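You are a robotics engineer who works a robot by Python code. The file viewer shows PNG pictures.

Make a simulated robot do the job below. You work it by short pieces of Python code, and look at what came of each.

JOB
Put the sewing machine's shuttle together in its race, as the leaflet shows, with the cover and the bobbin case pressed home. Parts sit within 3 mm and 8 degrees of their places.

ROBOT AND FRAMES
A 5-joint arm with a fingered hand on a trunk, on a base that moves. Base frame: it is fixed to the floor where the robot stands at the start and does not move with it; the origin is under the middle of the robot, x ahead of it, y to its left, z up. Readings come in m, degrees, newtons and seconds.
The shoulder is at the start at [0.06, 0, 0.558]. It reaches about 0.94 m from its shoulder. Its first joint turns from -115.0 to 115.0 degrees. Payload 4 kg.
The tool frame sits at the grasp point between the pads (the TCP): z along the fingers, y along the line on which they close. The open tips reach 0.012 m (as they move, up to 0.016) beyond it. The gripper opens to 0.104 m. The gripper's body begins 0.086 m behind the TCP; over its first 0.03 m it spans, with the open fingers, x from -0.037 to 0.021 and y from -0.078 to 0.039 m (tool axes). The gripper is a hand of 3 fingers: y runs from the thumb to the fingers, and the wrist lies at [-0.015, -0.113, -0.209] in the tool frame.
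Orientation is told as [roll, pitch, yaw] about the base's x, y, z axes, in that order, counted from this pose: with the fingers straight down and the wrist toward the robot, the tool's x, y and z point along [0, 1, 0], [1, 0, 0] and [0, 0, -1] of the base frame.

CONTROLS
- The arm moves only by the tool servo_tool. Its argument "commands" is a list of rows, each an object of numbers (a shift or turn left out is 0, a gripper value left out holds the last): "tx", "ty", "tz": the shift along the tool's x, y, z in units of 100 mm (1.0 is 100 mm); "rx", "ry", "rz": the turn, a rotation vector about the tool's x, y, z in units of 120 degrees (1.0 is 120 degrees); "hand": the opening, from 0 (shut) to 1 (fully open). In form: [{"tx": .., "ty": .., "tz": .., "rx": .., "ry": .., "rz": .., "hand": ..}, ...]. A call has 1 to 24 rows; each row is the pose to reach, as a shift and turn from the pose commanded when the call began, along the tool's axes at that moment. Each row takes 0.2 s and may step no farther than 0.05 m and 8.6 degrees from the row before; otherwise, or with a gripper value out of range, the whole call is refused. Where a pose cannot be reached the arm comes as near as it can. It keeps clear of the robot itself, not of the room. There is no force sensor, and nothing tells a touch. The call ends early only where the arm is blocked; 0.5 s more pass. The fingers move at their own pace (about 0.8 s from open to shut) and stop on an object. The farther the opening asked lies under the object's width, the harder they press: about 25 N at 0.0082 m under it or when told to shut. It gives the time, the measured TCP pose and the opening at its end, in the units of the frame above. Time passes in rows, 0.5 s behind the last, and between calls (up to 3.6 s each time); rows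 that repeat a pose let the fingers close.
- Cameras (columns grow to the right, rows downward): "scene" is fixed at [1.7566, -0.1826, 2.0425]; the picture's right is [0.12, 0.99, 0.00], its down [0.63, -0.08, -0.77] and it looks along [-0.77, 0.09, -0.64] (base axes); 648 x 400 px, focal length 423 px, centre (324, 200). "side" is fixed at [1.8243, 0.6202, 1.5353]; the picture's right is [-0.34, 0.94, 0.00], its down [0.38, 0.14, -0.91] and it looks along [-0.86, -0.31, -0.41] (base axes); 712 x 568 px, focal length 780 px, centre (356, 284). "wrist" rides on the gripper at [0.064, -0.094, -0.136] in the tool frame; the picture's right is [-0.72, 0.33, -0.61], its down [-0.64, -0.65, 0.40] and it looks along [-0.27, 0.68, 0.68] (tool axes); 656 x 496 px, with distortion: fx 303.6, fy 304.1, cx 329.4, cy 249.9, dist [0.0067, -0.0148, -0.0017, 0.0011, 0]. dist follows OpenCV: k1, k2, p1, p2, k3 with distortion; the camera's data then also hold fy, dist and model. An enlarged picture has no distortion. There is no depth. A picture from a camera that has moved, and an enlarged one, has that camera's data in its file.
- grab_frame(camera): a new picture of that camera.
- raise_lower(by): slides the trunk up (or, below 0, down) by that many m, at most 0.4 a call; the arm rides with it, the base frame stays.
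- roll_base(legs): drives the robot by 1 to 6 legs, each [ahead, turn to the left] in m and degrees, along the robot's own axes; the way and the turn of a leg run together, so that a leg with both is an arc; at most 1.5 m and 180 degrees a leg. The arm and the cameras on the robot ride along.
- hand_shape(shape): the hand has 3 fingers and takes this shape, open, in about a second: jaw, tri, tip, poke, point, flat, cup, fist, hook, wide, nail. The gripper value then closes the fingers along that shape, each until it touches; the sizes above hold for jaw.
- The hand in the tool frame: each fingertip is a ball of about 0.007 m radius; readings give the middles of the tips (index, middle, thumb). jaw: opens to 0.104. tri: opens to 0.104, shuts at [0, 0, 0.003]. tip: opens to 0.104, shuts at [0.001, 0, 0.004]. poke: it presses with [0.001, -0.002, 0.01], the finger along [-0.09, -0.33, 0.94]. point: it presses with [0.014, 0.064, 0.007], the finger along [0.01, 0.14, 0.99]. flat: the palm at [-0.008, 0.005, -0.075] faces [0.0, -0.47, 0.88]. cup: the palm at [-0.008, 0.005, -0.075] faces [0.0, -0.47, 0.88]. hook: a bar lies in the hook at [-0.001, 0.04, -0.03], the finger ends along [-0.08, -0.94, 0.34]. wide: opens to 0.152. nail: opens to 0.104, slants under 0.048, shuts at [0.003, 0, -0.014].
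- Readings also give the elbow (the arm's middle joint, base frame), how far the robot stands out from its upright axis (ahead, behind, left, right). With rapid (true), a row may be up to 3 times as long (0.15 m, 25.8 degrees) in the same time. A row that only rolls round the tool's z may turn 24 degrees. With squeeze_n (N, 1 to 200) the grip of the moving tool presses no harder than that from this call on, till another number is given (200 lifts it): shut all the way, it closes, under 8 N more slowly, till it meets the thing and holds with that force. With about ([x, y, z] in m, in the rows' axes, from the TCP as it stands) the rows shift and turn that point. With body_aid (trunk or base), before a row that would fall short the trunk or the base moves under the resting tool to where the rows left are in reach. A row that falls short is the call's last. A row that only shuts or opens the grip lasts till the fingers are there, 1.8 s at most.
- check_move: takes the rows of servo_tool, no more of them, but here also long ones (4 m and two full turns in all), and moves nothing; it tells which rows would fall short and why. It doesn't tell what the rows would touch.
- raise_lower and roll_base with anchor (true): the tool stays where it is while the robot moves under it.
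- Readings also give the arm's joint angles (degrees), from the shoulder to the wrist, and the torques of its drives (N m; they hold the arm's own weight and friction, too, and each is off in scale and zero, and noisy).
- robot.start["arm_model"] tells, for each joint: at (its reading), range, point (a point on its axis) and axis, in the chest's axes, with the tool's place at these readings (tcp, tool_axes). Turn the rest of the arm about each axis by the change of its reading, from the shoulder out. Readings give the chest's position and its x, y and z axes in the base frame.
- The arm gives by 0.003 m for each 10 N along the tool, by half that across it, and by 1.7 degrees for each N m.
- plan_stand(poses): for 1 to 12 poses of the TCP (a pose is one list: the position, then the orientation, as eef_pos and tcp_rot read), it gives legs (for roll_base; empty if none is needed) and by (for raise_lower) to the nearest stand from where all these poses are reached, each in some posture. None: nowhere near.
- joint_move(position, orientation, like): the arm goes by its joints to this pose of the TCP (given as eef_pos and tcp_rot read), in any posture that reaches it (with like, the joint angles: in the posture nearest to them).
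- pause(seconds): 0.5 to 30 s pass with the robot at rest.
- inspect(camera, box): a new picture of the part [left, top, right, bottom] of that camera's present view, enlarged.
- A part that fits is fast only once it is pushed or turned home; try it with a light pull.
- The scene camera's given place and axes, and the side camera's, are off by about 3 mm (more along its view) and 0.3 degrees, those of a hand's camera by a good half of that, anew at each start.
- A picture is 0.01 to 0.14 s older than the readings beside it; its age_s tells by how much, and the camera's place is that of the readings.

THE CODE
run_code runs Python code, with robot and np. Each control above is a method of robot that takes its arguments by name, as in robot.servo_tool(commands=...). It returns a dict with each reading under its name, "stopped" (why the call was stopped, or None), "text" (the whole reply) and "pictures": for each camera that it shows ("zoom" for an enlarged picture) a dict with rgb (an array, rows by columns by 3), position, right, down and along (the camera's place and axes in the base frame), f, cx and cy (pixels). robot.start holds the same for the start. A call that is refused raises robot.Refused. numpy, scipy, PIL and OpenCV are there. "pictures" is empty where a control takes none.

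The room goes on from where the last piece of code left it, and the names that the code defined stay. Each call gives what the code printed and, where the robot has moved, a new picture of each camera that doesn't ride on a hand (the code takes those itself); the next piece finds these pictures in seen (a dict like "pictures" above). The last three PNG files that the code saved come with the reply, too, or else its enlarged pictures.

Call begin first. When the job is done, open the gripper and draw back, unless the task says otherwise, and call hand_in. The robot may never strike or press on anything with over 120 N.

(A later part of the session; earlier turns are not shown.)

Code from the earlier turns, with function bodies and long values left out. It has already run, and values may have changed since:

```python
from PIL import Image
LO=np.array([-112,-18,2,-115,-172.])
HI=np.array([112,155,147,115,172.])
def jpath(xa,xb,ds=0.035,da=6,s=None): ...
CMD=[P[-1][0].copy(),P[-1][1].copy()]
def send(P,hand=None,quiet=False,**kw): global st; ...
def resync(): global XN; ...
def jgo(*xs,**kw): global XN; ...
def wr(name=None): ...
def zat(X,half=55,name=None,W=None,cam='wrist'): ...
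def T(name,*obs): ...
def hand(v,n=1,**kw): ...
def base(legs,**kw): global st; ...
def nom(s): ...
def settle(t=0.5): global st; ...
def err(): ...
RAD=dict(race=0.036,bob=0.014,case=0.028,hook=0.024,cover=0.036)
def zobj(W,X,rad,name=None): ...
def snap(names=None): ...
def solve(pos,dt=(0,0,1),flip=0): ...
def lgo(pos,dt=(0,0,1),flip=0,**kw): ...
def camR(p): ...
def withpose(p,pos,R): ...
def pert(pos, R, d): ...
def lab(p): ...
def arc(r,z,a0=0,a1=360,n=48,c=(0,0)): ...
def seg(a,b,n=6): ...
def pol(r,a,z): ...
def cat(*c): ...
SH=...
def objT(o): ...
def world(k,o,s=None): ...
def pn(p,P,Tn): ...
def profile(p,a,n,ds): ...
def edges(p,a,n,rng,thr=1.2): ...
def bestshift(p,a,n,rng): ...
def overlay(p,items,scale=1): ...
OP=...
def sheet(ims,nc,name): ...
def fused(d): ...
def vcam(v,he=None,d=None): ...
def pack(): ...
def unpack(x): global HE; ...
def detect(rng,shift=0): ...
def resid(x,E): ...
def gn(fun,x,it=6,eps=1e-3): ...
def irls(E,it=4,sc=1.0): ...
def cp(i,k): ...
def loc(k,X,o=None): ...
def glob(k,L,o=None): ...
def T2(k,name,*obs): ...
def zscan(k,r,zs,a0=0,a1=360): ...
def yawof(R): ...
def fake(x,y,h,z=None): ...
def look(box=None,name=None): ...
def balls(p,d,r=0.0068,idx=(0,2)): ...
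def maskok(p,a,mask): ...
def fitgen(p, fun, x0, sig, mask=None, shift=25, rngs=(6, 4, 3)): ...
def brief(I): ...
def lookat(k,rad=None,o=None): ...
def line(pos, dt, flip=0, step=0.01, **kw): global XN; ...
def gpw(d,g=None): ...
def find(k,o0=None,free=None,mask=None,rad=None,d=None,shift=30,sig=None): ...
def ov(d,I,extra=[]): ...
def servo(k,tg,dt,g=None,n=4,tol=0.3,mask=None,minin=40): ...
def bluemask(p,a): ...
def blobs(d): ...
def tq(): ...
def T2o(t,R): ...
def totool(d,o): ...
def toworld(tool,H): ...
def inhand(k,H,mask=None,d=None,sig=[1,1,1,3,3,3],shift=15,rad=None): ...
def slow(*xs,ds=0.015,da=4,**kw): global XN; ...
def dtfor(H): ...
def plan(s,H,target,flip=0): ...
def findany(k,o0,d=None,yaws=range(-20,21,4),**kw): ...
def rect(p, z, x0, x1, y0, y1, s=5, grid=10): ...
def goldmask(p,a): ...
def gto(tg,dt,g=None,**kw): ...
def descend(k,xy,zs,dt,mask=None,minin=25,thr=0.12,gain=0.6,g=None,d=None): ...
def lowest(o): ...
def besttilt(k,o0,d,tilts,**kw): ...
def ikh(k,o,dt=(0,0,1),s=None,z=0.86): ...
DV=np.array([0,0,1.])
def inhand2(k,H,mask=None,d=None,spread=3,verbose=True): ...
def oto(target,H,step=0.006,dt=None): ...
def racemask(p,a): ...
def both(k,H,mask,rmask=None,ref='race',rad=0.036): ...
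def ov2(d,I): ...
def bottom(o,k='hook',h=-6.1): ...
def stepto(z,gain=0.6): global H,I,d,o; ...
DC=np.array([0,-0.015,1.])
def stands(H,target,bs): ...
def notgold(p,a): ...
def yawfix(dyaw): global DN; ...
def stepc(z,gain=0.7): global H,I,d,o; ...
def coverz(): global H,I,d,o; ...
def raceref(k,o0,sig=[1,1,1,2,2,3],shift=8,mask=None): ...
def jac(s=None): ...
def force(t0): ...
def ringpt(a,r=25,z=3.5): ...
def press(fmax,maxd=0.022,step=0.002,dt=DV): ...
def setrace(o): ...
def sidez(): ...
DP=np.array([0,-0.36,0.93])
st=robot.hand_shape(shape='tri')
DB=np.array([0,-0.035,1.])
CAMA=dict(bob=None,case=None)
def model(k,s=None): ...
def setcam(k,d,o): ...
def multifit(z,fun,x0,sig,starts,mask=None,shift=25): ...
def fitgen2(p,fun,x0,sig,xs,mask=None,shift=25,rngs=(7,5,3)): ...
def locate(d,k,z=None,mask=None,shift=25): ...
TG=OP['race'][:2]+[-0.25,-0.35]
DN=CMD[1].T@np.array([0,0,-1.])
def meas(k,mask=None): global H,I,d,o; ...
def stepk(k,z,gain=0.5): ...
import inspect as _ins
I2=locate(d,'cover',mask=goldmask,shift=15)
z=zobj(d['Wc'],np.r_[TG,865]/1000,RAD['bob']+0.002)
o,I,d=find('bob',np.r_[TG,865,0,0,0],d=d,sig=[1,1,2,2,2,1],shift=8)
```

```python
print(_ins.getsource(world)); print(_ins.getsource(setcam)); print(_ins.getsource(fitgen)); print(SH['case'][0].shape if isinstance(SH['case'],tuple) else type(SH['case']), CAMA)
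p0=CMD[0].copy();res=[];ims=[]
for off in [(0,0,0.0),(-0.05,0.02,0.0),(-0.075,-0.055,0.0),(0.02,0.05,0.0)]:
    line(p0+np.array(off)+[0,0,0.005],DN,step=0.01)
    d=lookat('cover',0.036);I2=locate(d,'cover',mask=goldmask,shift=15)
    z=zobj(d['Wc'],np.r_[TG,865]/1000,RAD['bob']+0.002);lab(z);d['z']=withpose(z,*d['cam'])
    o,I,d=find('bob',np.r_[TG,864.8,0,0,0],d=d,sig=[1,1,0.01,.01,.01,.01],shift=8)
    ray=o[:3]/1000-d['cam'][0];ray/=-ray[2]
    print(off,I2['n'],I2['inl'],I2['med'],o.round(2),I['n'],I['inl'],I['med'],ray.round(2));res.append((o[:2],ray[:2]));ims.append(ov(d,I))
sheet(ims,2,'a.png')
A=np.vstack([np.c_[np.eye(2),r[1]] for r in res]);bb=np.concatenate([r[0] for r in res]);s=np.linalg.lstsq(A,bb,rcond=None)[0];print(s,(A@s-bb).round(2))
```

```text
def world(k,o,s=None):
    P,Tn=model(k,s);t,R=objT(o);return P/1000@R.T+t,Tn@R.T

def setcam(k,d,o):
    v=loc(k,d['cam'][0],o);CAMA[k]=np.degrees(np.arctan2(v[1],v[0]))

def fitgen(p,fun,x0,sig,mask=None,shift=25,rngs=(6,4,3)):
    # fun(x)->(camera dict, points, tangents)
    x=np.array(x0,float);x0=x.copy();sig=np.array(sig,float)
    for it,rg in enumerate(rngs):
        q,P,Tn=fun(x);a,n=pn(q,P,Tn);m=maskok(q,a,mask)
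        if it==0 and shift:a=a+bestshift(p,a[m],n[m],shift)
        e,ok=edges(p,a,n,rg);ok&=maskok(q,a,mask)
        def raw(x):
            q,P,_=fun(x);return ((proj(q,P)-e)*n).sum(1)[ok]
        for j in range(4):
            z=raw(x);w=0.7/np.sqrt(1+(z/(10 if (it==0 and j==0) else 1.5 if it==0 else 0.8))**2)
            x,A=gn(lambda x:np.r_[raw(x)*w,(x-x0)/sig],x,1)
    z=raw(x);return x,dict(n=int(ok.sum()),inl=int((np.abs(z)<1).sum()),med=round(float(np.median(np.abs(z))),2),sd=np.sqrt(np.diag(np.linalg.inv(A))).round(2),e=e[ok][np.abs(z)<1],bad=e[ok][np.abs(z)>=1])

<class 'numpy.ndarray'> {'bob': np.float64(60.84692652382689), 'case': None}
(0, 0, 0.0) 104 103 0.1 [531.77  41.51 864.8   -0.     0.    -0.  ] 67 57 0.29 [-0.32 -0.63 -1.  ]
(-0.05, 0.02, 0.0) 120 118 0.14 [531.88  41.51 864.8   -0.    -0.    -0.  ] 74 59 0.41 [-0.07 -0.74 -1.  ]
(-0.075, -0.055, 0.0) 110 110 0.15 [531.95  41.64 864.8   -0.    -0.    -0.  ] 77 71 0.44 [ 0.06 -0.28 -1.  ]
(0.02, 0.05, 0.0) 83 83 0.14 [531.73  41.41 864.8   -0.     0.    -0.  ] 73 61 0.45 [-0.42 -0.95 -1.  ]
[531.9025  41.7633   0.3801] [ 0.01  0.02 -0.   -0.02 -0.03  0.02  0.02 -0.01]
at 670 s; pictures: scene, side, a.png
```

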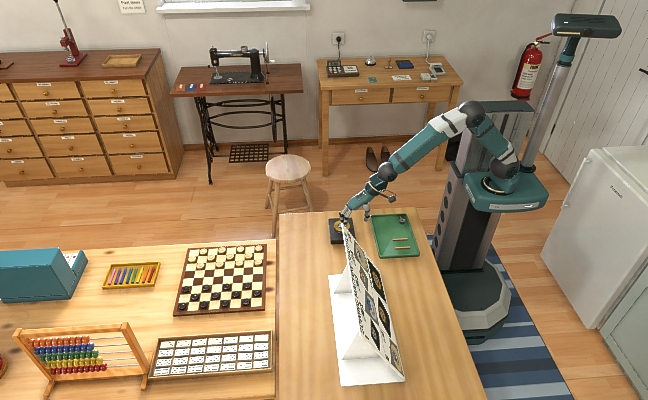

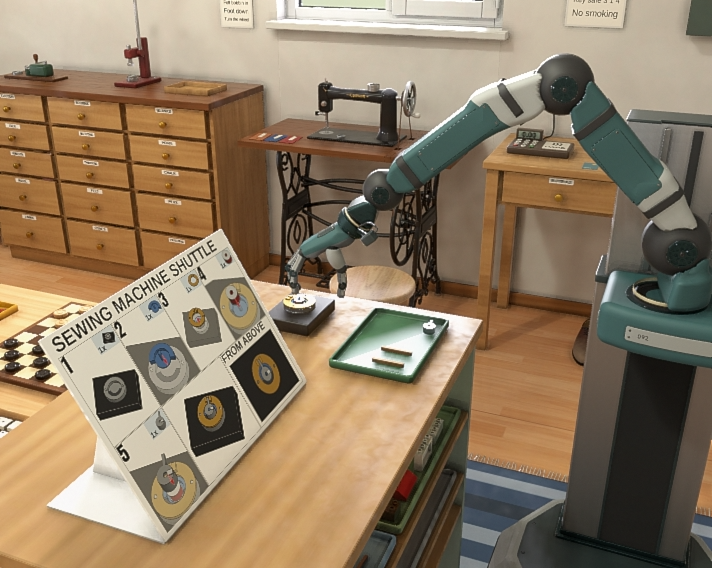

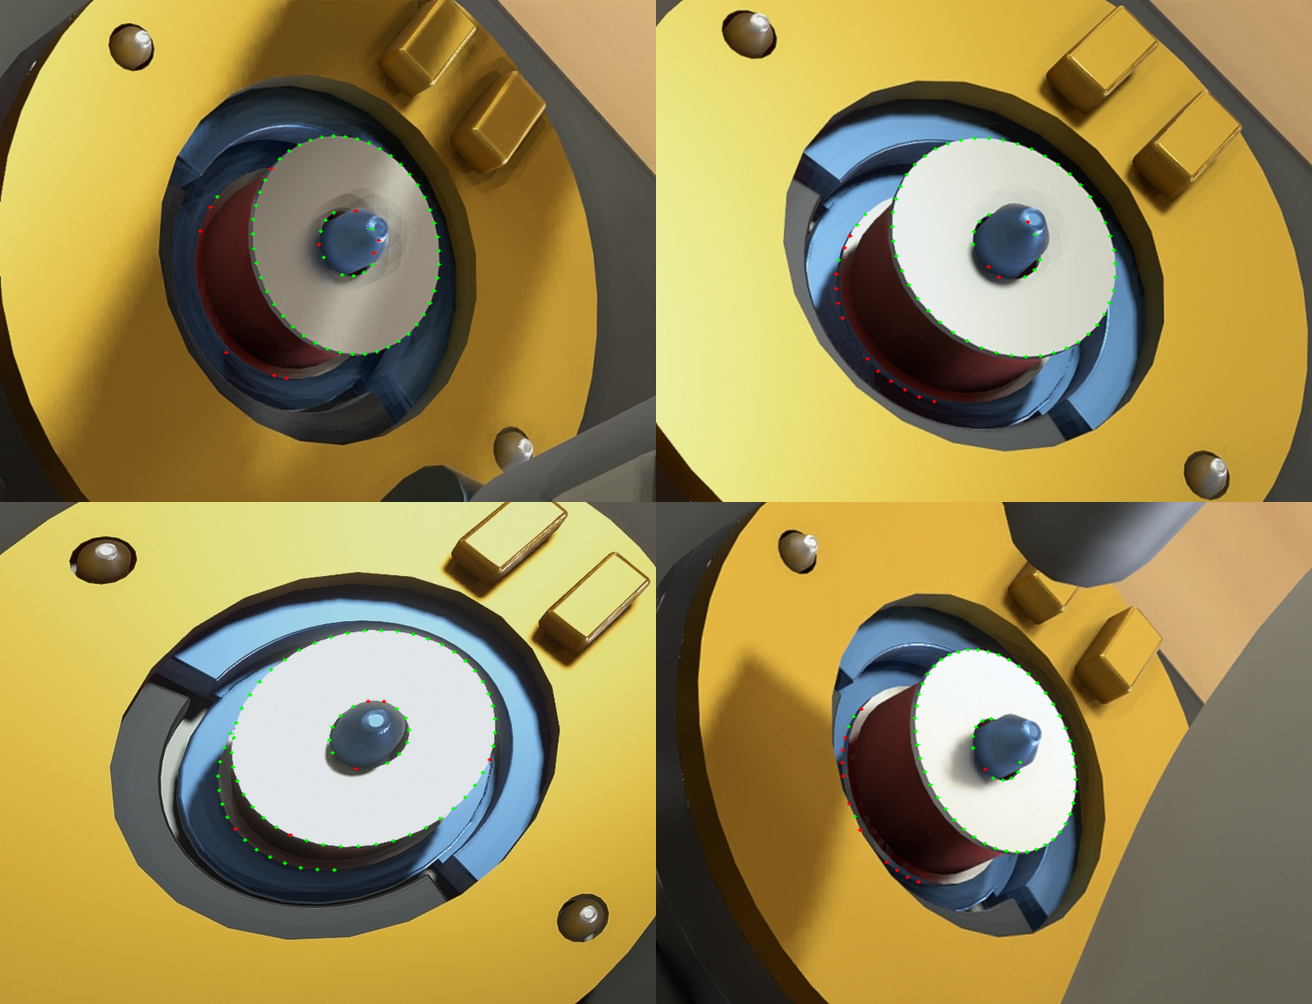

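```python
OP['bob']=np.array([531.9,41.76,865.18,0,0,0.]);TG=np.array([531.95,41.85])
print(LO,HI)
cx,cy=st['chest position'][:2]
for bx in [0,0.13,0.2]:
  for dz in [0,-0.15,0.1]:
    s=fake(cx+bx,cy-bx*0.0596,-3.4,1.0438+dz)
    print(bx,dz,[ikh('case',OP['case'],dt,s,0.845) for dt in [(0,0,1),(0,-0.18,0.98),DP]])
```

```text
[-112.  -18.    2. -115. -172.] [112. 155. 147. 115. 172.]
0 0 [(array([ 80.6,  15.4, 140. , -12.5,  -0. ]), np.float64(-84.0), np.float64(0.0)), (array([ 80.6,  16.6, 146.5, -30.5,  -0. ]), np.float64(-84.0), np.float64(0.0)), (array([ 80.5,  21.2, 147. , -42.8,  -0.3]), np.float64(-83.7), np.float64(21.28))]
0 -0.15 [(array([ 80.6,  -6.2, 132.8,  16.4,  -0. ]), np.float64(-84.0), np.float64(0.0)), (array([ 80.6,  -9.7, 140.8,   1.6,  -0. ]), np.float64(-84.0), np.float64(0.0)), (array([ 80.6, -10.7, 147. , -13.4,  -0.1]), np.float64(-83.9), np.float64(5.1))]
0 0.1 [(array([ 80.6,  34.9, 137.7, -29.6,  -0. ]), np.float64(-84.0), np.float64(0.0)), (array([ 80.6,  38.7, 142.5, -48.6,  -0. ]), np.float64(-84.0), np.float64(0.0)), (array([ 80.6,  45.7, 145. , -68.9,  -0. ]), np.float64(-84.0), np.float64(0.0))]
0.13 0 [(array([ 98.6,  14.8, 141.1, -12.9,  -0. ]), np.float64(-102.0), np.float64(0.0)), (array([ 98.5,  16.1, 147. , -30.1,  -0.1]), np.float64(-101.9), np.float64(2.21)), (array([ 98.4,  20.7, 147. , -41.5,  -0.4]), np.float64(-101.5), np.float64(25.9))]
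0.13 -0.15 [(array([ 98.6,  -7.2, 133.7,  16.4,  -0. ]), np.float64(-102.0), np.float64(0.0)), (array([ 98.6, -10.7, 141.7,   1.6,  -0. ]), np.float64(-102.0), np.float64(0.0)), (array([ 98.5, -11.5, 147. , -11.8,  -0.2]), np.float64(-101.8), np.float64(8.62))]
0.13 0.1 [(array([ 98.6,  34.6, 138.7, -30.4,  -0. ]), np.float64(-102.0), np.float64(0.0)), (array([ 98.6,  38.6, 143.4, -49.4,  -0. ]), np.float64(-102.0), np.float64(0.0)), (array([ 98.6,  45.8, 145.9, -69.9,  -0. ]), np.float64(-102.0), np.float64(0.0))]
0.2 0 [(array([107.8,  16.3, 138.6, -11.9,  -0. ]), np.float64(-111.2), np.float64(0.0)), (array([107.8,  17.3, 145.1, -29.8,  -0. ]), np.float64(-111.2), np.float64(0.0)), (array([107.8,  21.8, 147. , -44.6,  -0.2]), np.float64(-111.0), np.float64(14.87))]
0.2 -0.15 [(array([107.8,  -4.9, 131.5,  16.5,  -0. ]), np.float64(-111.2), np.float64(0.0)), (array([107.8,  -8.4, 139.5,   1.5,  -0. ]), np.float64(-111.2), np.float64(0.0)), (array([107.8,  -9.6, 147. , -15.5,  -0. ]), np.float64(-111.2), np.float64(0.2))]
0.2 0.1 [(array([107.8,  35.3, 136.3, -28.6,  -0. ]), np.float64(-111.2), np.float64(0.0)), (array([107.8,  38.9, 141.1, -47.4,  -0. ]), np.float64(-111.2), np.float64(0.0)), (array([107.8,  45.5, 143.8, -67.5,  -0. ]), np.float64(-111.2), np.float64(0.0))]
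at 670 s; pictures: none, as the robot has not moved
```

```python
DQ=np.array([0,-0.14,0.99])
line(CMD[0]+[0,0,0.03],DV)
line([0.490,0.285,0.90],DV,step=0.02)
print(st['joint angles'],st['eef_pos'])
d=lookat('case',0.05);Image.fromarray(d['z']['rgb']).save('a.png')
d=lookat('case');setcam('case',d,OP['case'])
o,I,d=find('case',d=d);print(o.round(2),I['n'],I['inl'],I['med'])
Image.fromarray(ov(d,I)).save('b.png')
```

```text
[82.9, 8.1, 0.0, 135.9, 0.0, -1.2, 0.1] [0.4889, 0.2854, 0.9002]
[505.89 303.99 838.43   0.    -0.   184.67] 93 90 0.17
at 675 s; pictures: scene, side, a.png, b.png
```

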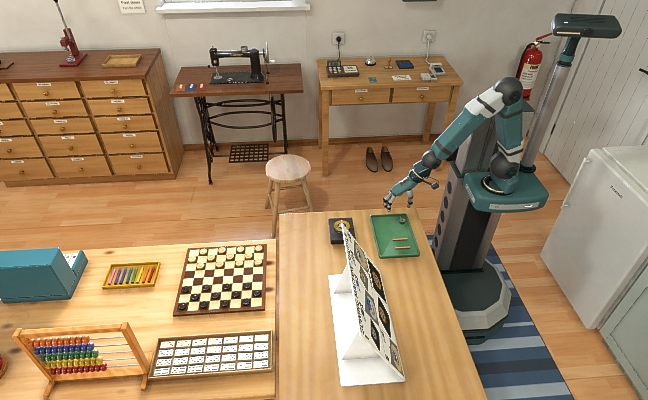

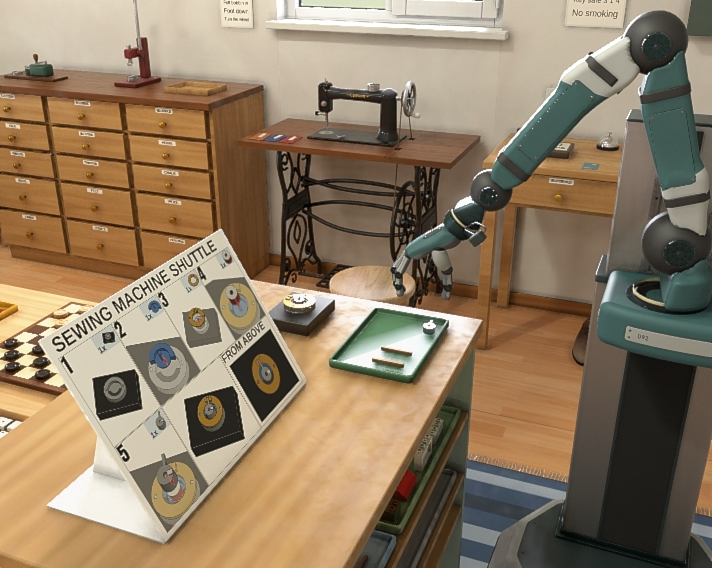

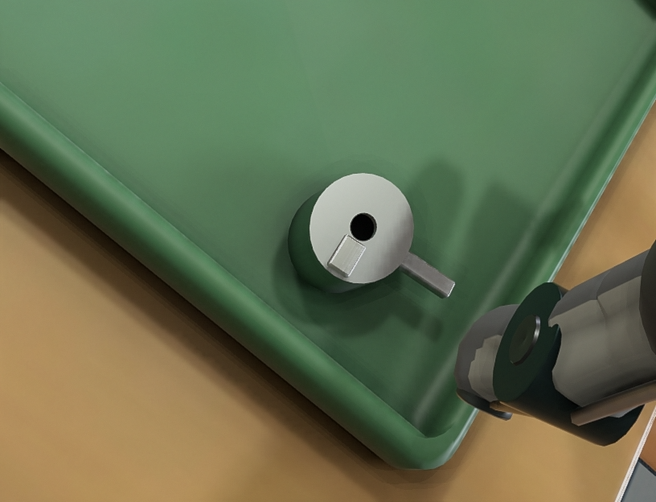

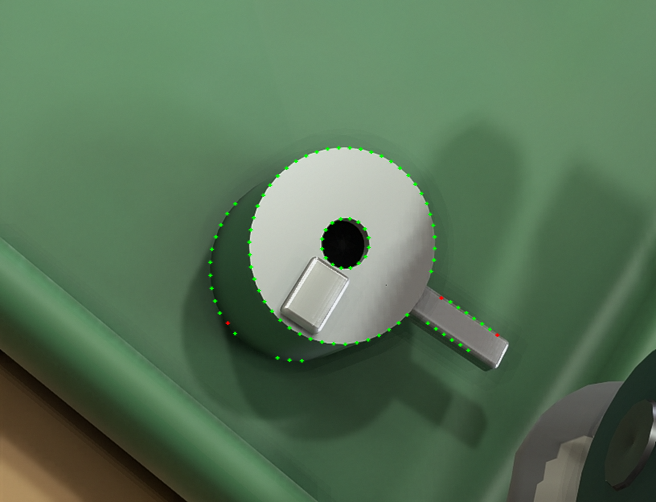

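```python
st=robot.hand_shape(shape='poke');hand(0,4);print(st['fingertips'],st['opening'])
GP=np.array([0.002,0.0005,0.003])
CX=OP['case'][:2]+[0,-1.5]
gto([*CX,865],DQ)
d=lookat('case');I=locate(d,'case');print((gpw(d)*1000).round(2),I['n'],I['inl'],I['med'],tq(),st['joint angles'])
d,I=descend('case',CX,[856,851,848.5],DQ,d=d)
Image.fromarray(ov(d,I)).save('a.png')
z=zat(OP['case'][:3]/1000+[0,0,0.005],30,'b.png',cam='side')
```

```text
[[0.0021, -0.0003, 0.0029], [-0.0086, -0.0033, -0.0473], [0.0059, -0.0029, -0.0404]] 0.0
[505.17 301.72 865.86] 95 92 0.19 [ 0.1  -9.48 -4.74 -0.68  0.1 ] [80.9, 11.2, 0.0, 145.0, 0.0, -21.3, -0.1]
856 [505.73 301.93 854.78] 81 73 0.27 [ 0.07 -9.75 -4.24 -0.72  0.08]
851 [506.29 302.63 851.71] 75 66 0.23 [ 0.06 -9.86 -4.16 -0.77  0.08]
848.5 [506.12 301.71 848.53] 62 52 0.3 [ 0.05 -9.98 -4.08 -0.75  0.08]
at 684 s; pictures: scene, side, a.png, b.png
```

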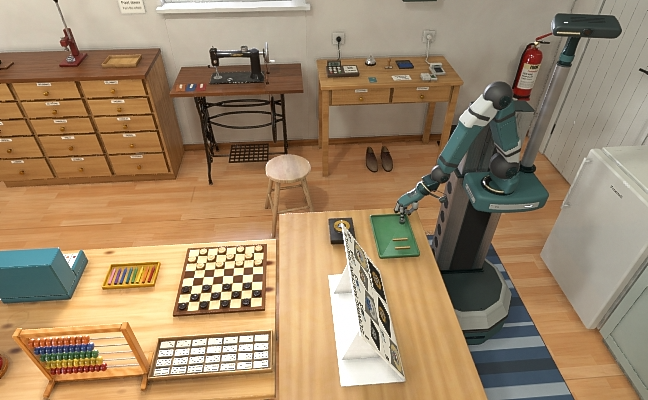

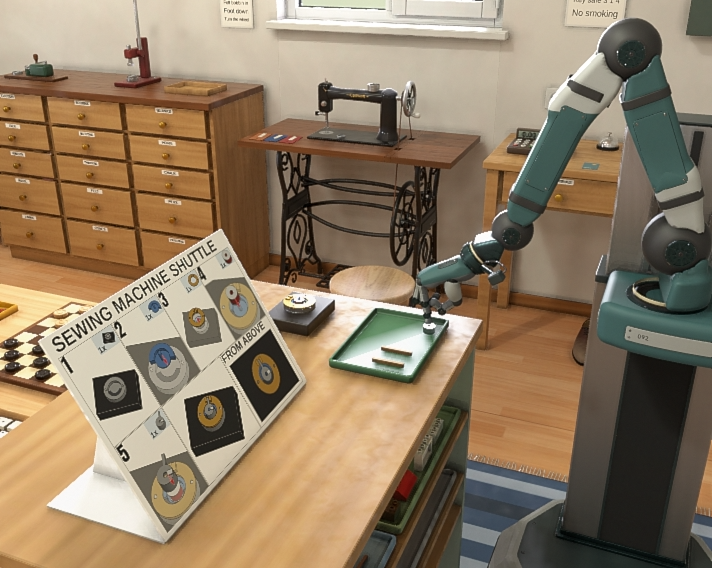

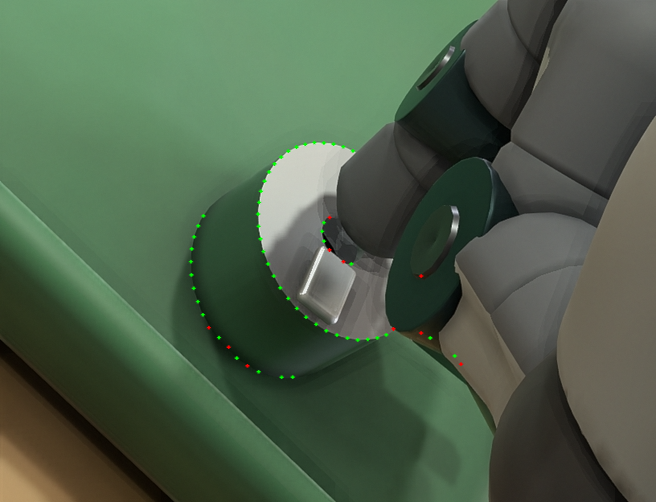

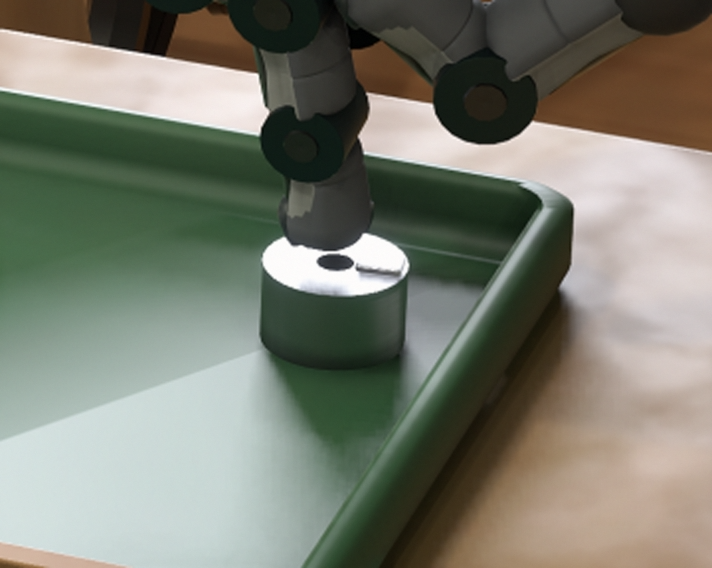

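```python
t0=tq()
line(CMD[0]+[0,0.001,0],DQ)
for i in range(7):
    line(CMD[0]-[0,0,0.001],DQ);print(i,st['eef_pos'],(tq()-t0).round(2),force(t0).round(1))
    if tq()[3]-t0[3]>0.28:break
d=lookat('case');I=locate(d,'case');print((gpw(d)*1000).round(2),I['n'],I['inl'],I['med'],tq())
Image.fromarray(ov(d,I)).save('a.png')
z=zat(OP['case'][:3]/1000+[0,0,0.005],30,'b.png',cam='side')
```

```text
0 [0.504, 0.3032, 0.8492] [ 0.05  0.39 -0.04 -0.05  0.  ] [-0.1  1.   1.1]
1 [0.5033, 0.3039, 0.8488] [ 0.06  0.36 -0.09 -0.06  0.  ] [-0.   1.   1.1]
2 [0.5033, 0.3038, 0.8485] [-0.05  0.47  0.78  0.41  0.  ] [-0.1 -1.4  0.8]
[506.08 302.35 845.83] 61 53 0.27 [-0.07 -9.2  -3.14 -0.34  0.06]
at 686 s; pictures: scene, side, a.png, b.png
```

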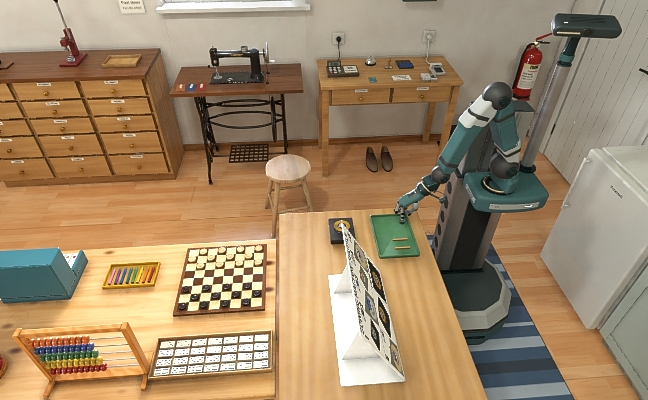

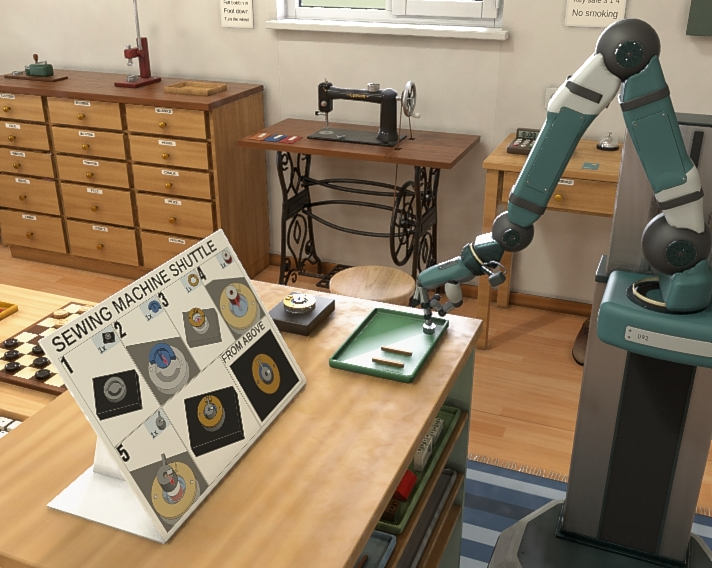

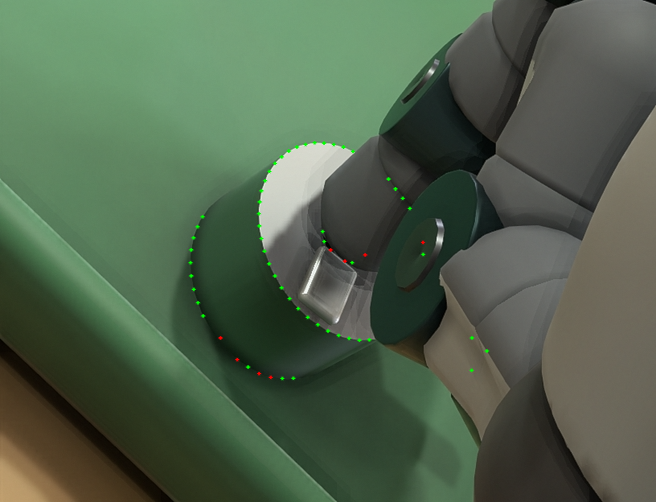

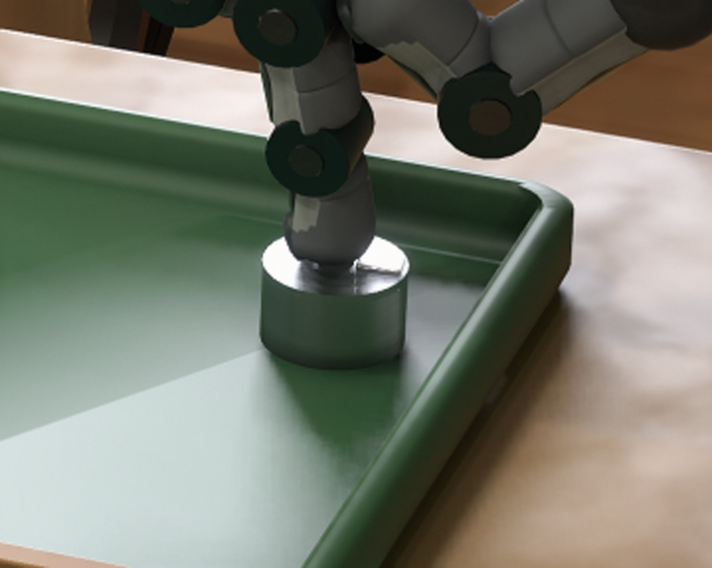

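```python
line(CMD[0]-[0,0,0.0007],DQ);print(tq())
pa=CMD[0].copy()
line(pa+[0.004,-0.012,0],DQ,step=0.001);print(st['eef_pos'],tq())
o0=OP['case']+[4,-12,0,0,0,0]
d=lookat('case',o=o0);setcam('case',d,o0);o,I,d=find('case',o0,d=d);print(o.round(2),I['n'],I['inl'],I['med'],(gpw(d)*1000).round(1))
Image.fromarray(ov(d,I)).save('a.png')
z=zat(o0[:3]/1000+[0,0,0.005],30,'b.png',cam='side')
```

```text
[-0.04 -8.13 -3.1  -0.31  0.05]
[0.5071, 0.2921, 0.8483] [ 0.39 -7.93 -2.48 -0.02  0.  ]
[505.03 292.14 838.89   0.    -0.   185.64] 31 19 0.7 [508.5 290.8 845.3]
at 690 s; pictures: scene, side, a.png, b.png
```

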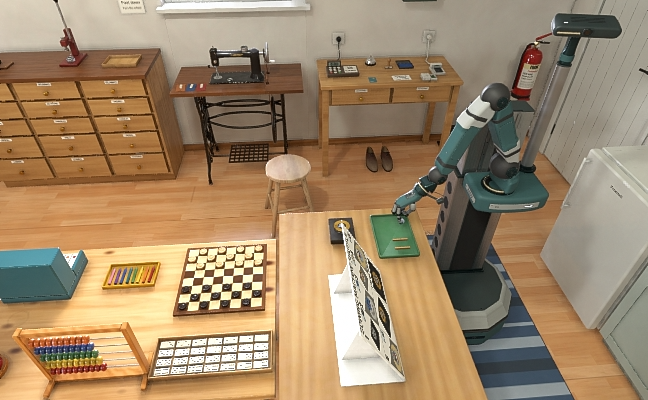

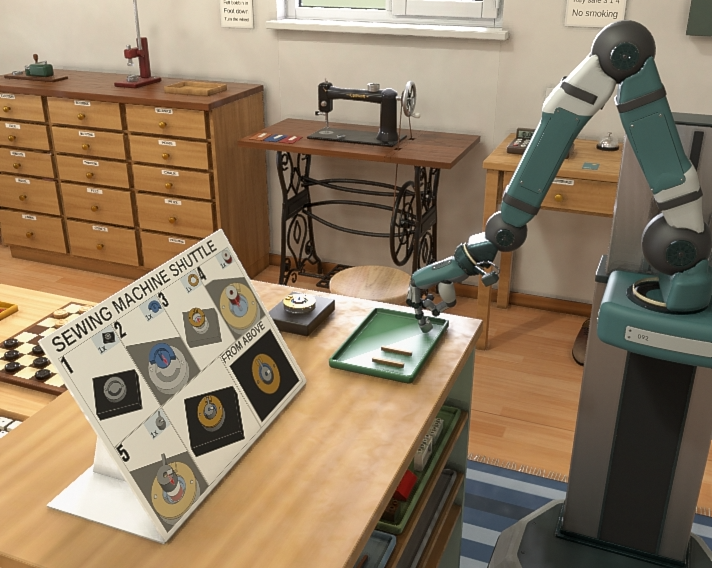

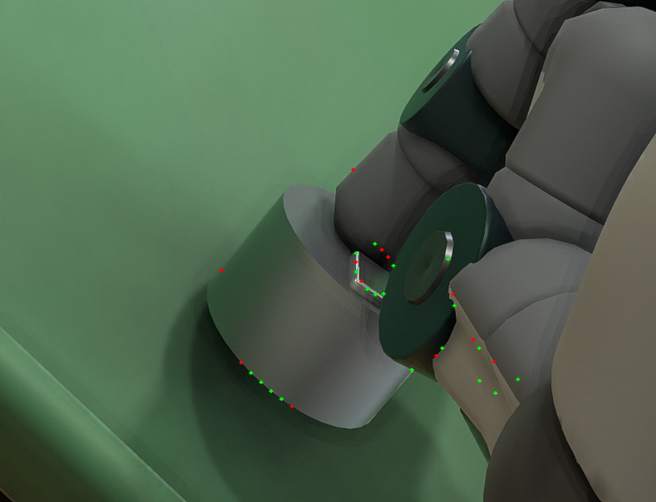

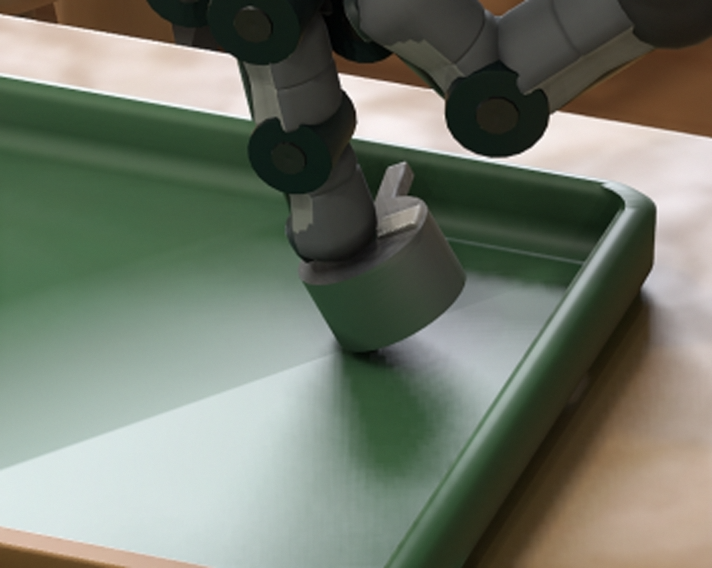

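```python
ims=[]
for f in [0.66,0.33,0.08]:
    line(pa+f*np.array([0.004,-0.012,0]),DQ,step=0.0007);print(st['eef_pos'],tq())
    ims.append(zat(OP['case'][:3]/1000+[0,0,0.005],30,cam='side')['rgb'])
sheet(ims,3,'a.png')
```

```text
[0.5064, 0.2958, 0.8486] [  0.08 -10.46  -3.86  -0.66   0.07]
[0.5052, 0.2991, 0.8484] [  0.16 -10.09  -3.75  -0.71   0.06]
[0.5037, 0.3029, 0.8488] [ 0.48 -8.64 -2.95 -0.49  0.02]
at 694 s; pictures: scene, side
```

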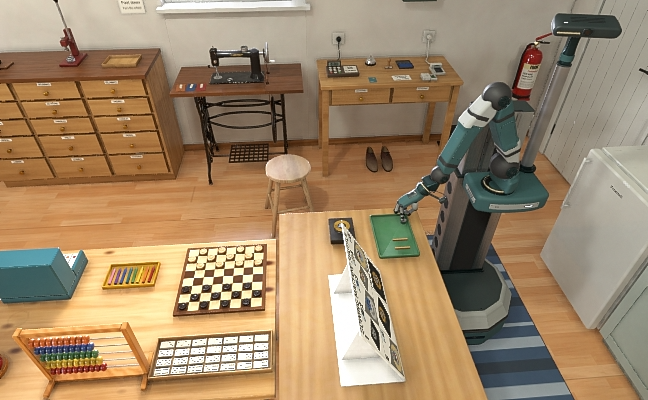

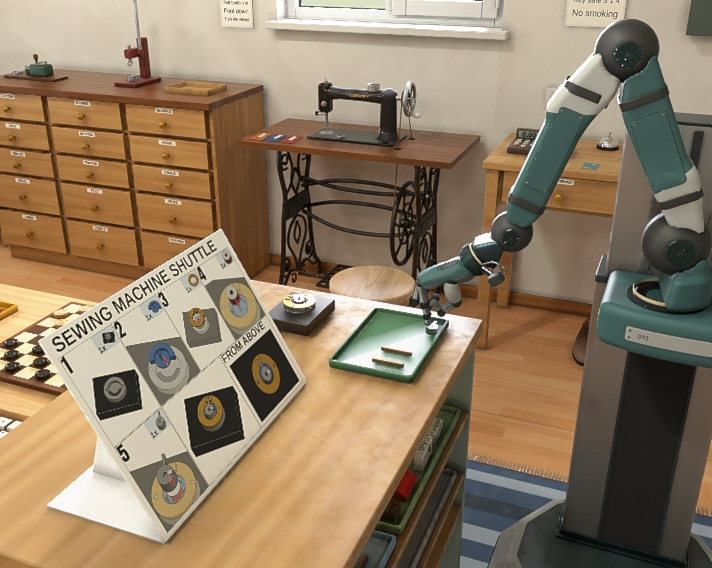

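View a.png

```text
The path a.png is not an absolute path, it should start with `/`. Maybe you meant /a.png?
```

```python
import os;print(os.getcwd())
sheet(ims,2,'c.png')
d=lookat('case');Image.fromarray(d['z']['rgb']).save('d.png')
```

```text
/workdir/runs/start0
at 695 s; pictures: scene, side, c.png, d.png
```

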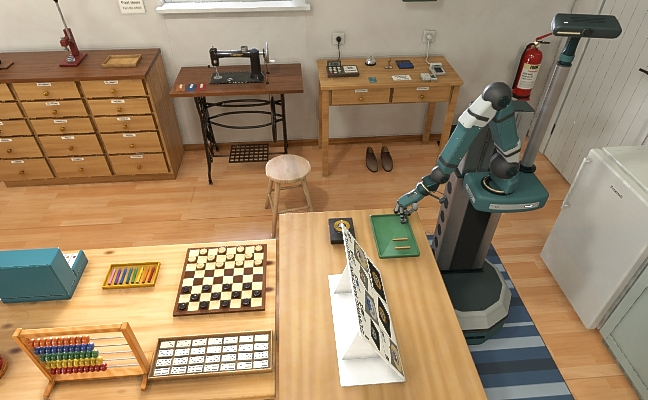

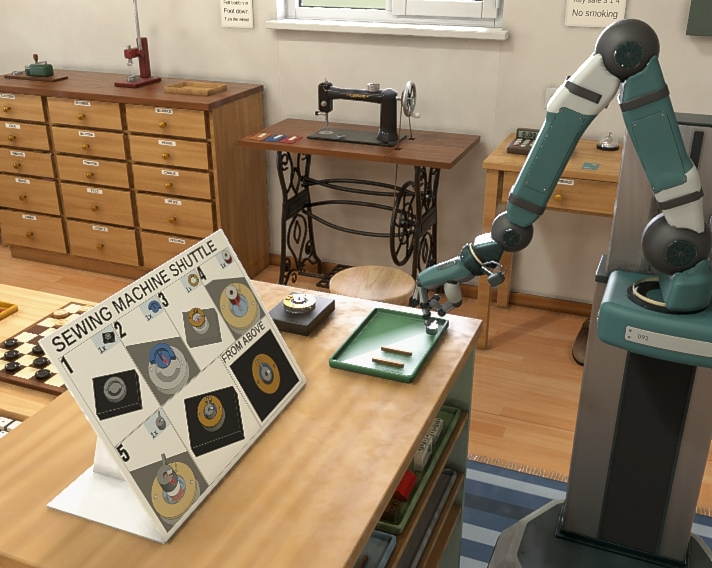

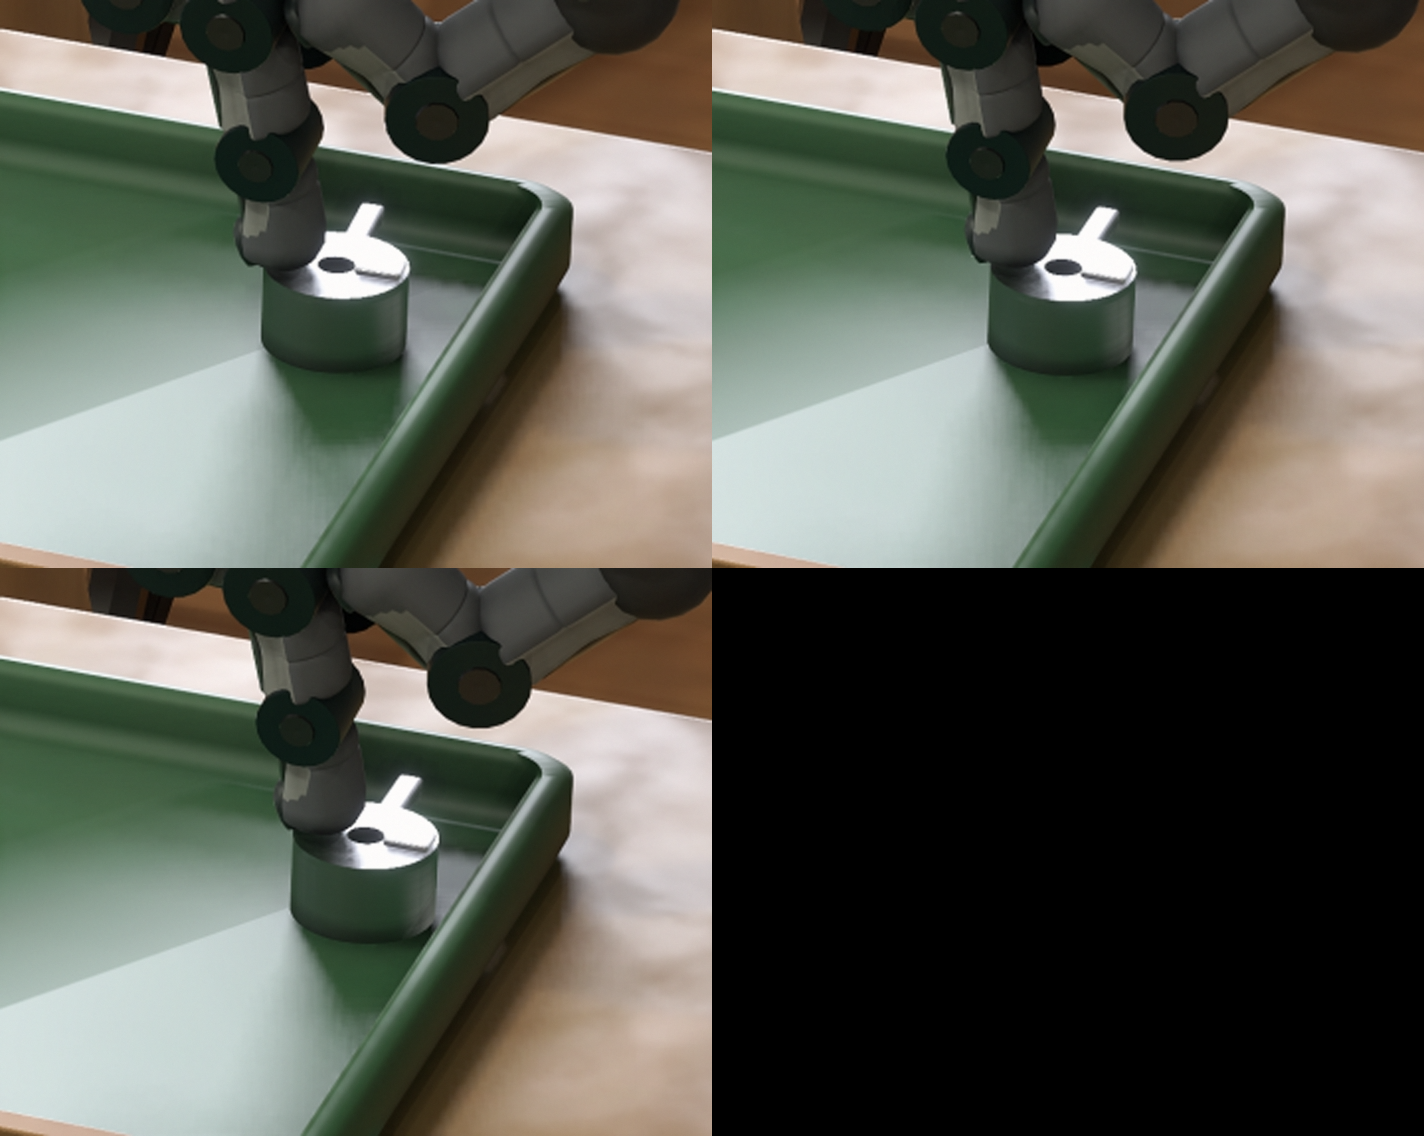

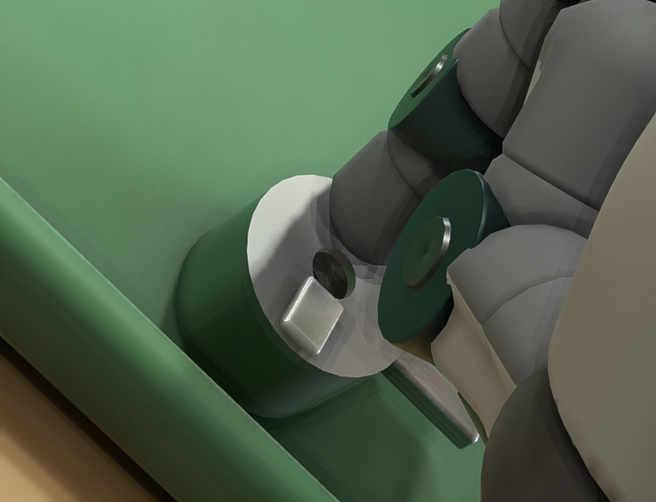

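```python
line(CMD[0]+[0,0,0.006],DQ,step=0.002)
line(CMD[0]+[-0.008,-0.012,0.018],DQ,step=0.005)
o0=OP['case']+[0,5,0,0,0,-8]
d=lookat('case',o=o0);setcam('case',d,o0);o,I,d=findany('case',o0,d=d,yaws=range(-12,13,4));print(o.round(2),I['n'],I['inl'],I['med'],(gpw(d)*1000).round(1))
Image.fromarray(ov(d,I)).save('e.png')
```

```text
[504.82 309.58 839.05   0.    -0.   177.77] 92 91 0.17 [498.  289.5 869.2]
at 698 s; pictures: scene, side, e.png
```

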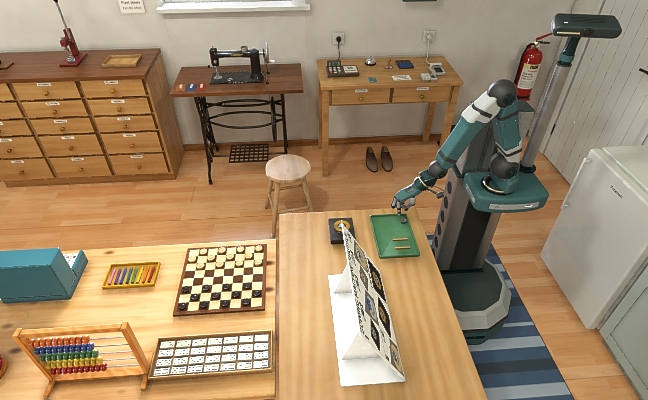

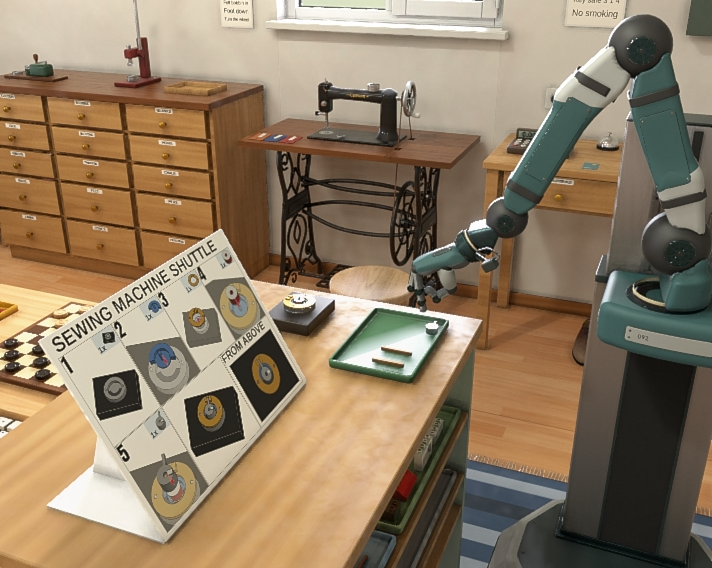

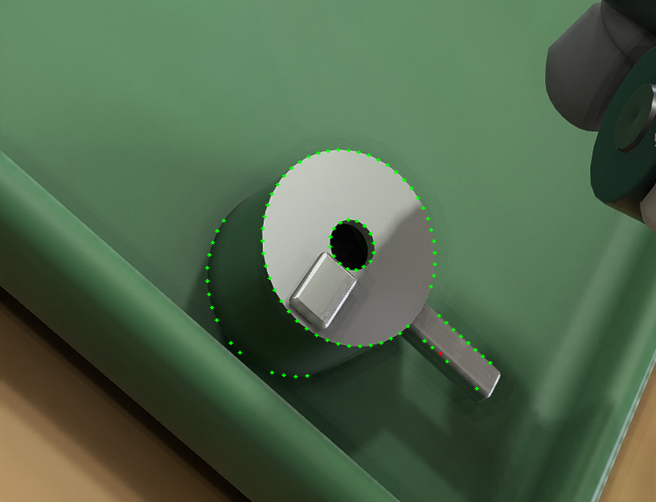

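```python
OP['case']=np.r_[o[:2],838.8,0,0,o[5]]
for dz in [0.1,0.13,0.16]:
    s=fake(*st['chest position'][:2],-3.4,1.0438+dz);print(dz,[ikh('case',[505,319],dt,s,zz) for dt in [(0,-0.25,0.97)] for zz in (0.845,0.87)])
st=robot.raise_lower(by=0.13);print(st['chest position'],st['eef_pos'],st['stopped']);resync()
```

```text
0.1 [(array([ 80.5,  41. , 146.2, -58.6,  -0. ]), np.float64(-83.9), np.float64(0.0)), (array([ 80.5,  35.1, 147. , -52.8,  -0.1]), np.float64(-83.8), np.float64(5.32))]
0.13 [(array([ 80.5,  47.8, 143.5, -62.8,  -0. ]), np.float64(-83.9), np.float64(0.0)), (array([ 80.5,  42.1, 145.8, -59.4,  -0. ]), np.float64(-83.9), np.float64(0.0))]
0.16 [(array([ 80.5,  54.3, 140.4, -66.2,  -0. ]), np.float64(-83.9), np.float64(0.0)), (array([ 80.5,  48.9, 143. , -63.4,  -0. ]), np.float64(-83.9), np.float64(0.0))]
[0.3864, 0.7246, 1.1727] [0.4973, 0.2909, 1.0021] None
resync [0.4958 0.2899 1.0016] [  0.102   -8.0424 -85.4424] [ 82.0306  11.9037 142.756  -19.6979   0.0503] 0.30717146631250913
at 700 s; pictures: scene, side
```

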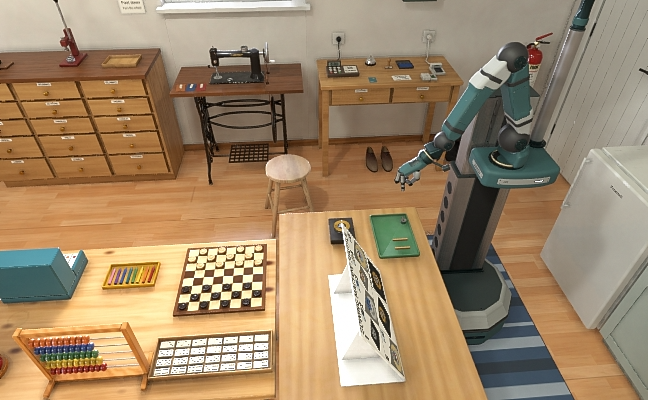

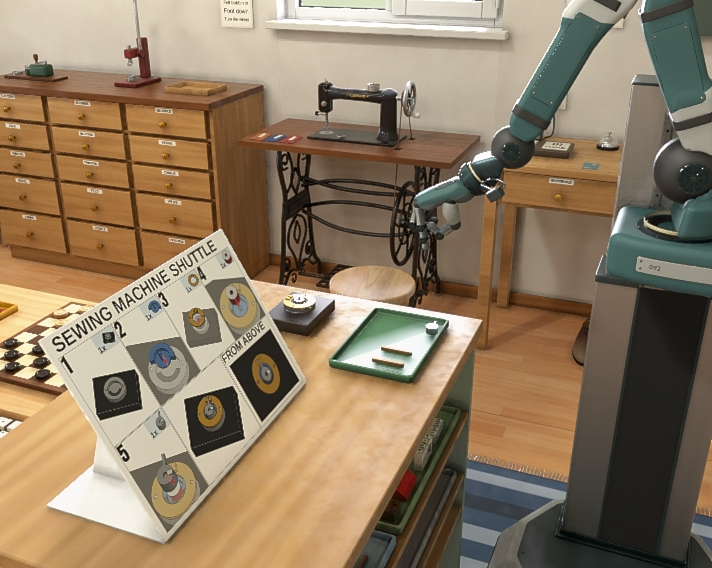

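```python
DQ2=np.array([0,-0.25,0.97])
print(line([0.496,0.280,0.89],DQ,step=0.015))
CX=OP['case'][:2]+[0.3,7.8]
print(gto([*CX,866],DQ2,step=0.006),st['joint angles'])
d=lookat('case');I=locate(d,'case');print((gpw(d)*1000).round(2),I['n'],I['inl'],I['med'],I['x'].round(1),tq())
d,I=descend('case',CX,[857,852,849.5],DQ2,d=d)
Image.fromarray(ov(d,I)).save('f.png')
z=zat(OP['case'][:3]/1000+[0,0,0.005],30,'g.png',cam='side')
```

```text
True
True [80.6, 42.1, 0.0, 145.7, 0.0, -59.3, 0.2]
[505.08 317.75 866.61] 84 81 0.16 [ 1.5  0.3 -0.1 -0.   0.   0. ] [  0.18 -13.23  -0.78  -0.78   0.09]
857 [505.34 317.   856.45] 66 59 0.14 [ -0.04 -13.54  -0.52  -0.83   0.1 ]
852 [505.63 318.06 852.63] 49 47 0.17 [  0.06 -13.43  -0.43  -0.82   0.09]
849.5 [504.41 317.68 848.86] 54 50 0.39 [  0.05 -13.64  -0.41  -0.81   0.09]
at 708 s; pictures: scene, side, f.png, g.png
```

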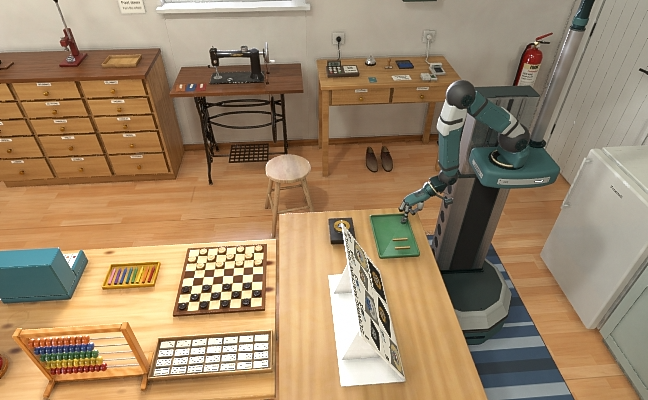

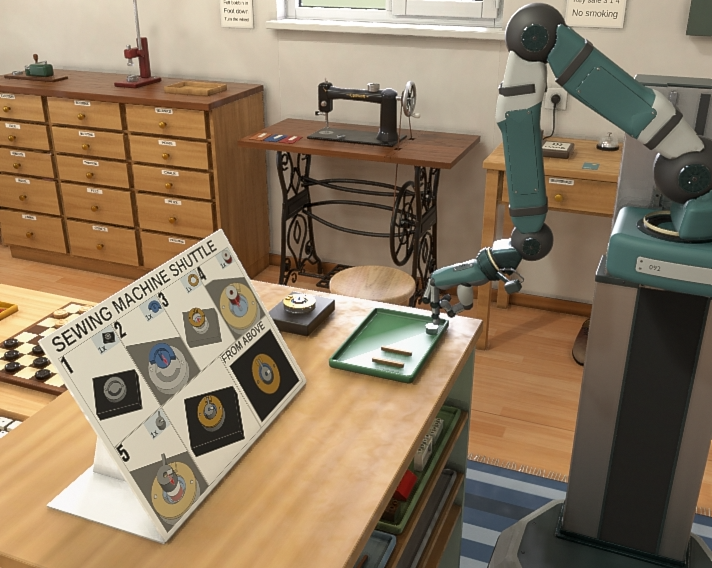

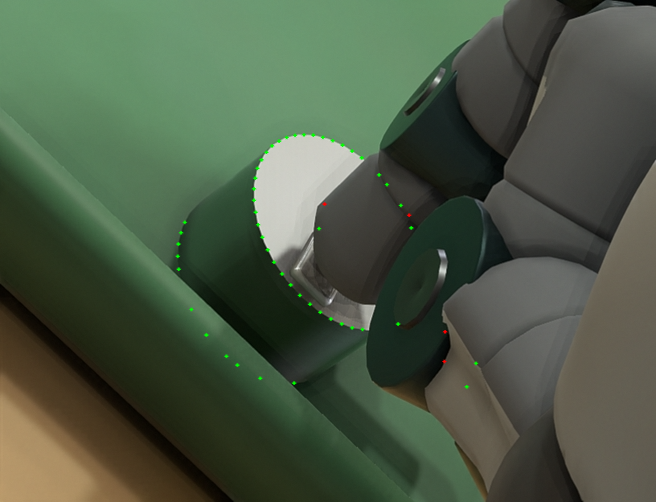

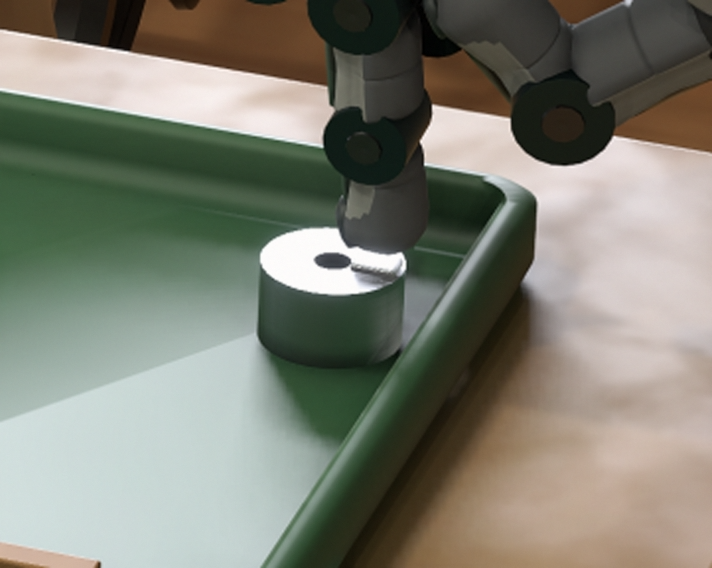

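```python
t0=tq()
line(CMD[0]+[0.0005,-0.0003,0],DQ2)
for i in range(7):
    line(CMD[0]-[0,0,0.0008],DQ2);print(i,st['eef_pos'],(tq()-t0).round(2),force(t0).round(1))
    if tq()[3]-t0[3]>0.2:break
ims=[zat(OP['case'][:3]/1000+[0,-0.01,0.005],30,cam='side')['rgb']]
pa=CMD[0].copy()
line(pa+[0.0005,-0.005,0],DQ2,step=0.001);print(st['eef_pos'],(tq()-t0).round(2))
ims.append(zat(OP['case'][:3]/1000+[0,-0.01,0.005],30,cam='side')['rgb'])
sheet(ims,2,'h.png')
```

```text
0 [0.502, 0.3177, 0.8505] [-0.07  0.44 -0.24 -0.08  0.  ] [-0.2  0.6  0.4]
1 [0.5041, 0.3176, 0.8498] [-0.11  0.12  0.06  0.02  0.01] [-0.3 -0.1  0.1]
2 [0.5031, 0.3182, 0.8485] [-0.15  0.27  0.44  0.22  0.  ] [-0.3 -0.8  0.5]
[0.5051, 0.3127, 0.8492] [ 0.04  0.04 -0.25  0.05  0.  ]
at 712 s; pictures: scene, side, h.png
```

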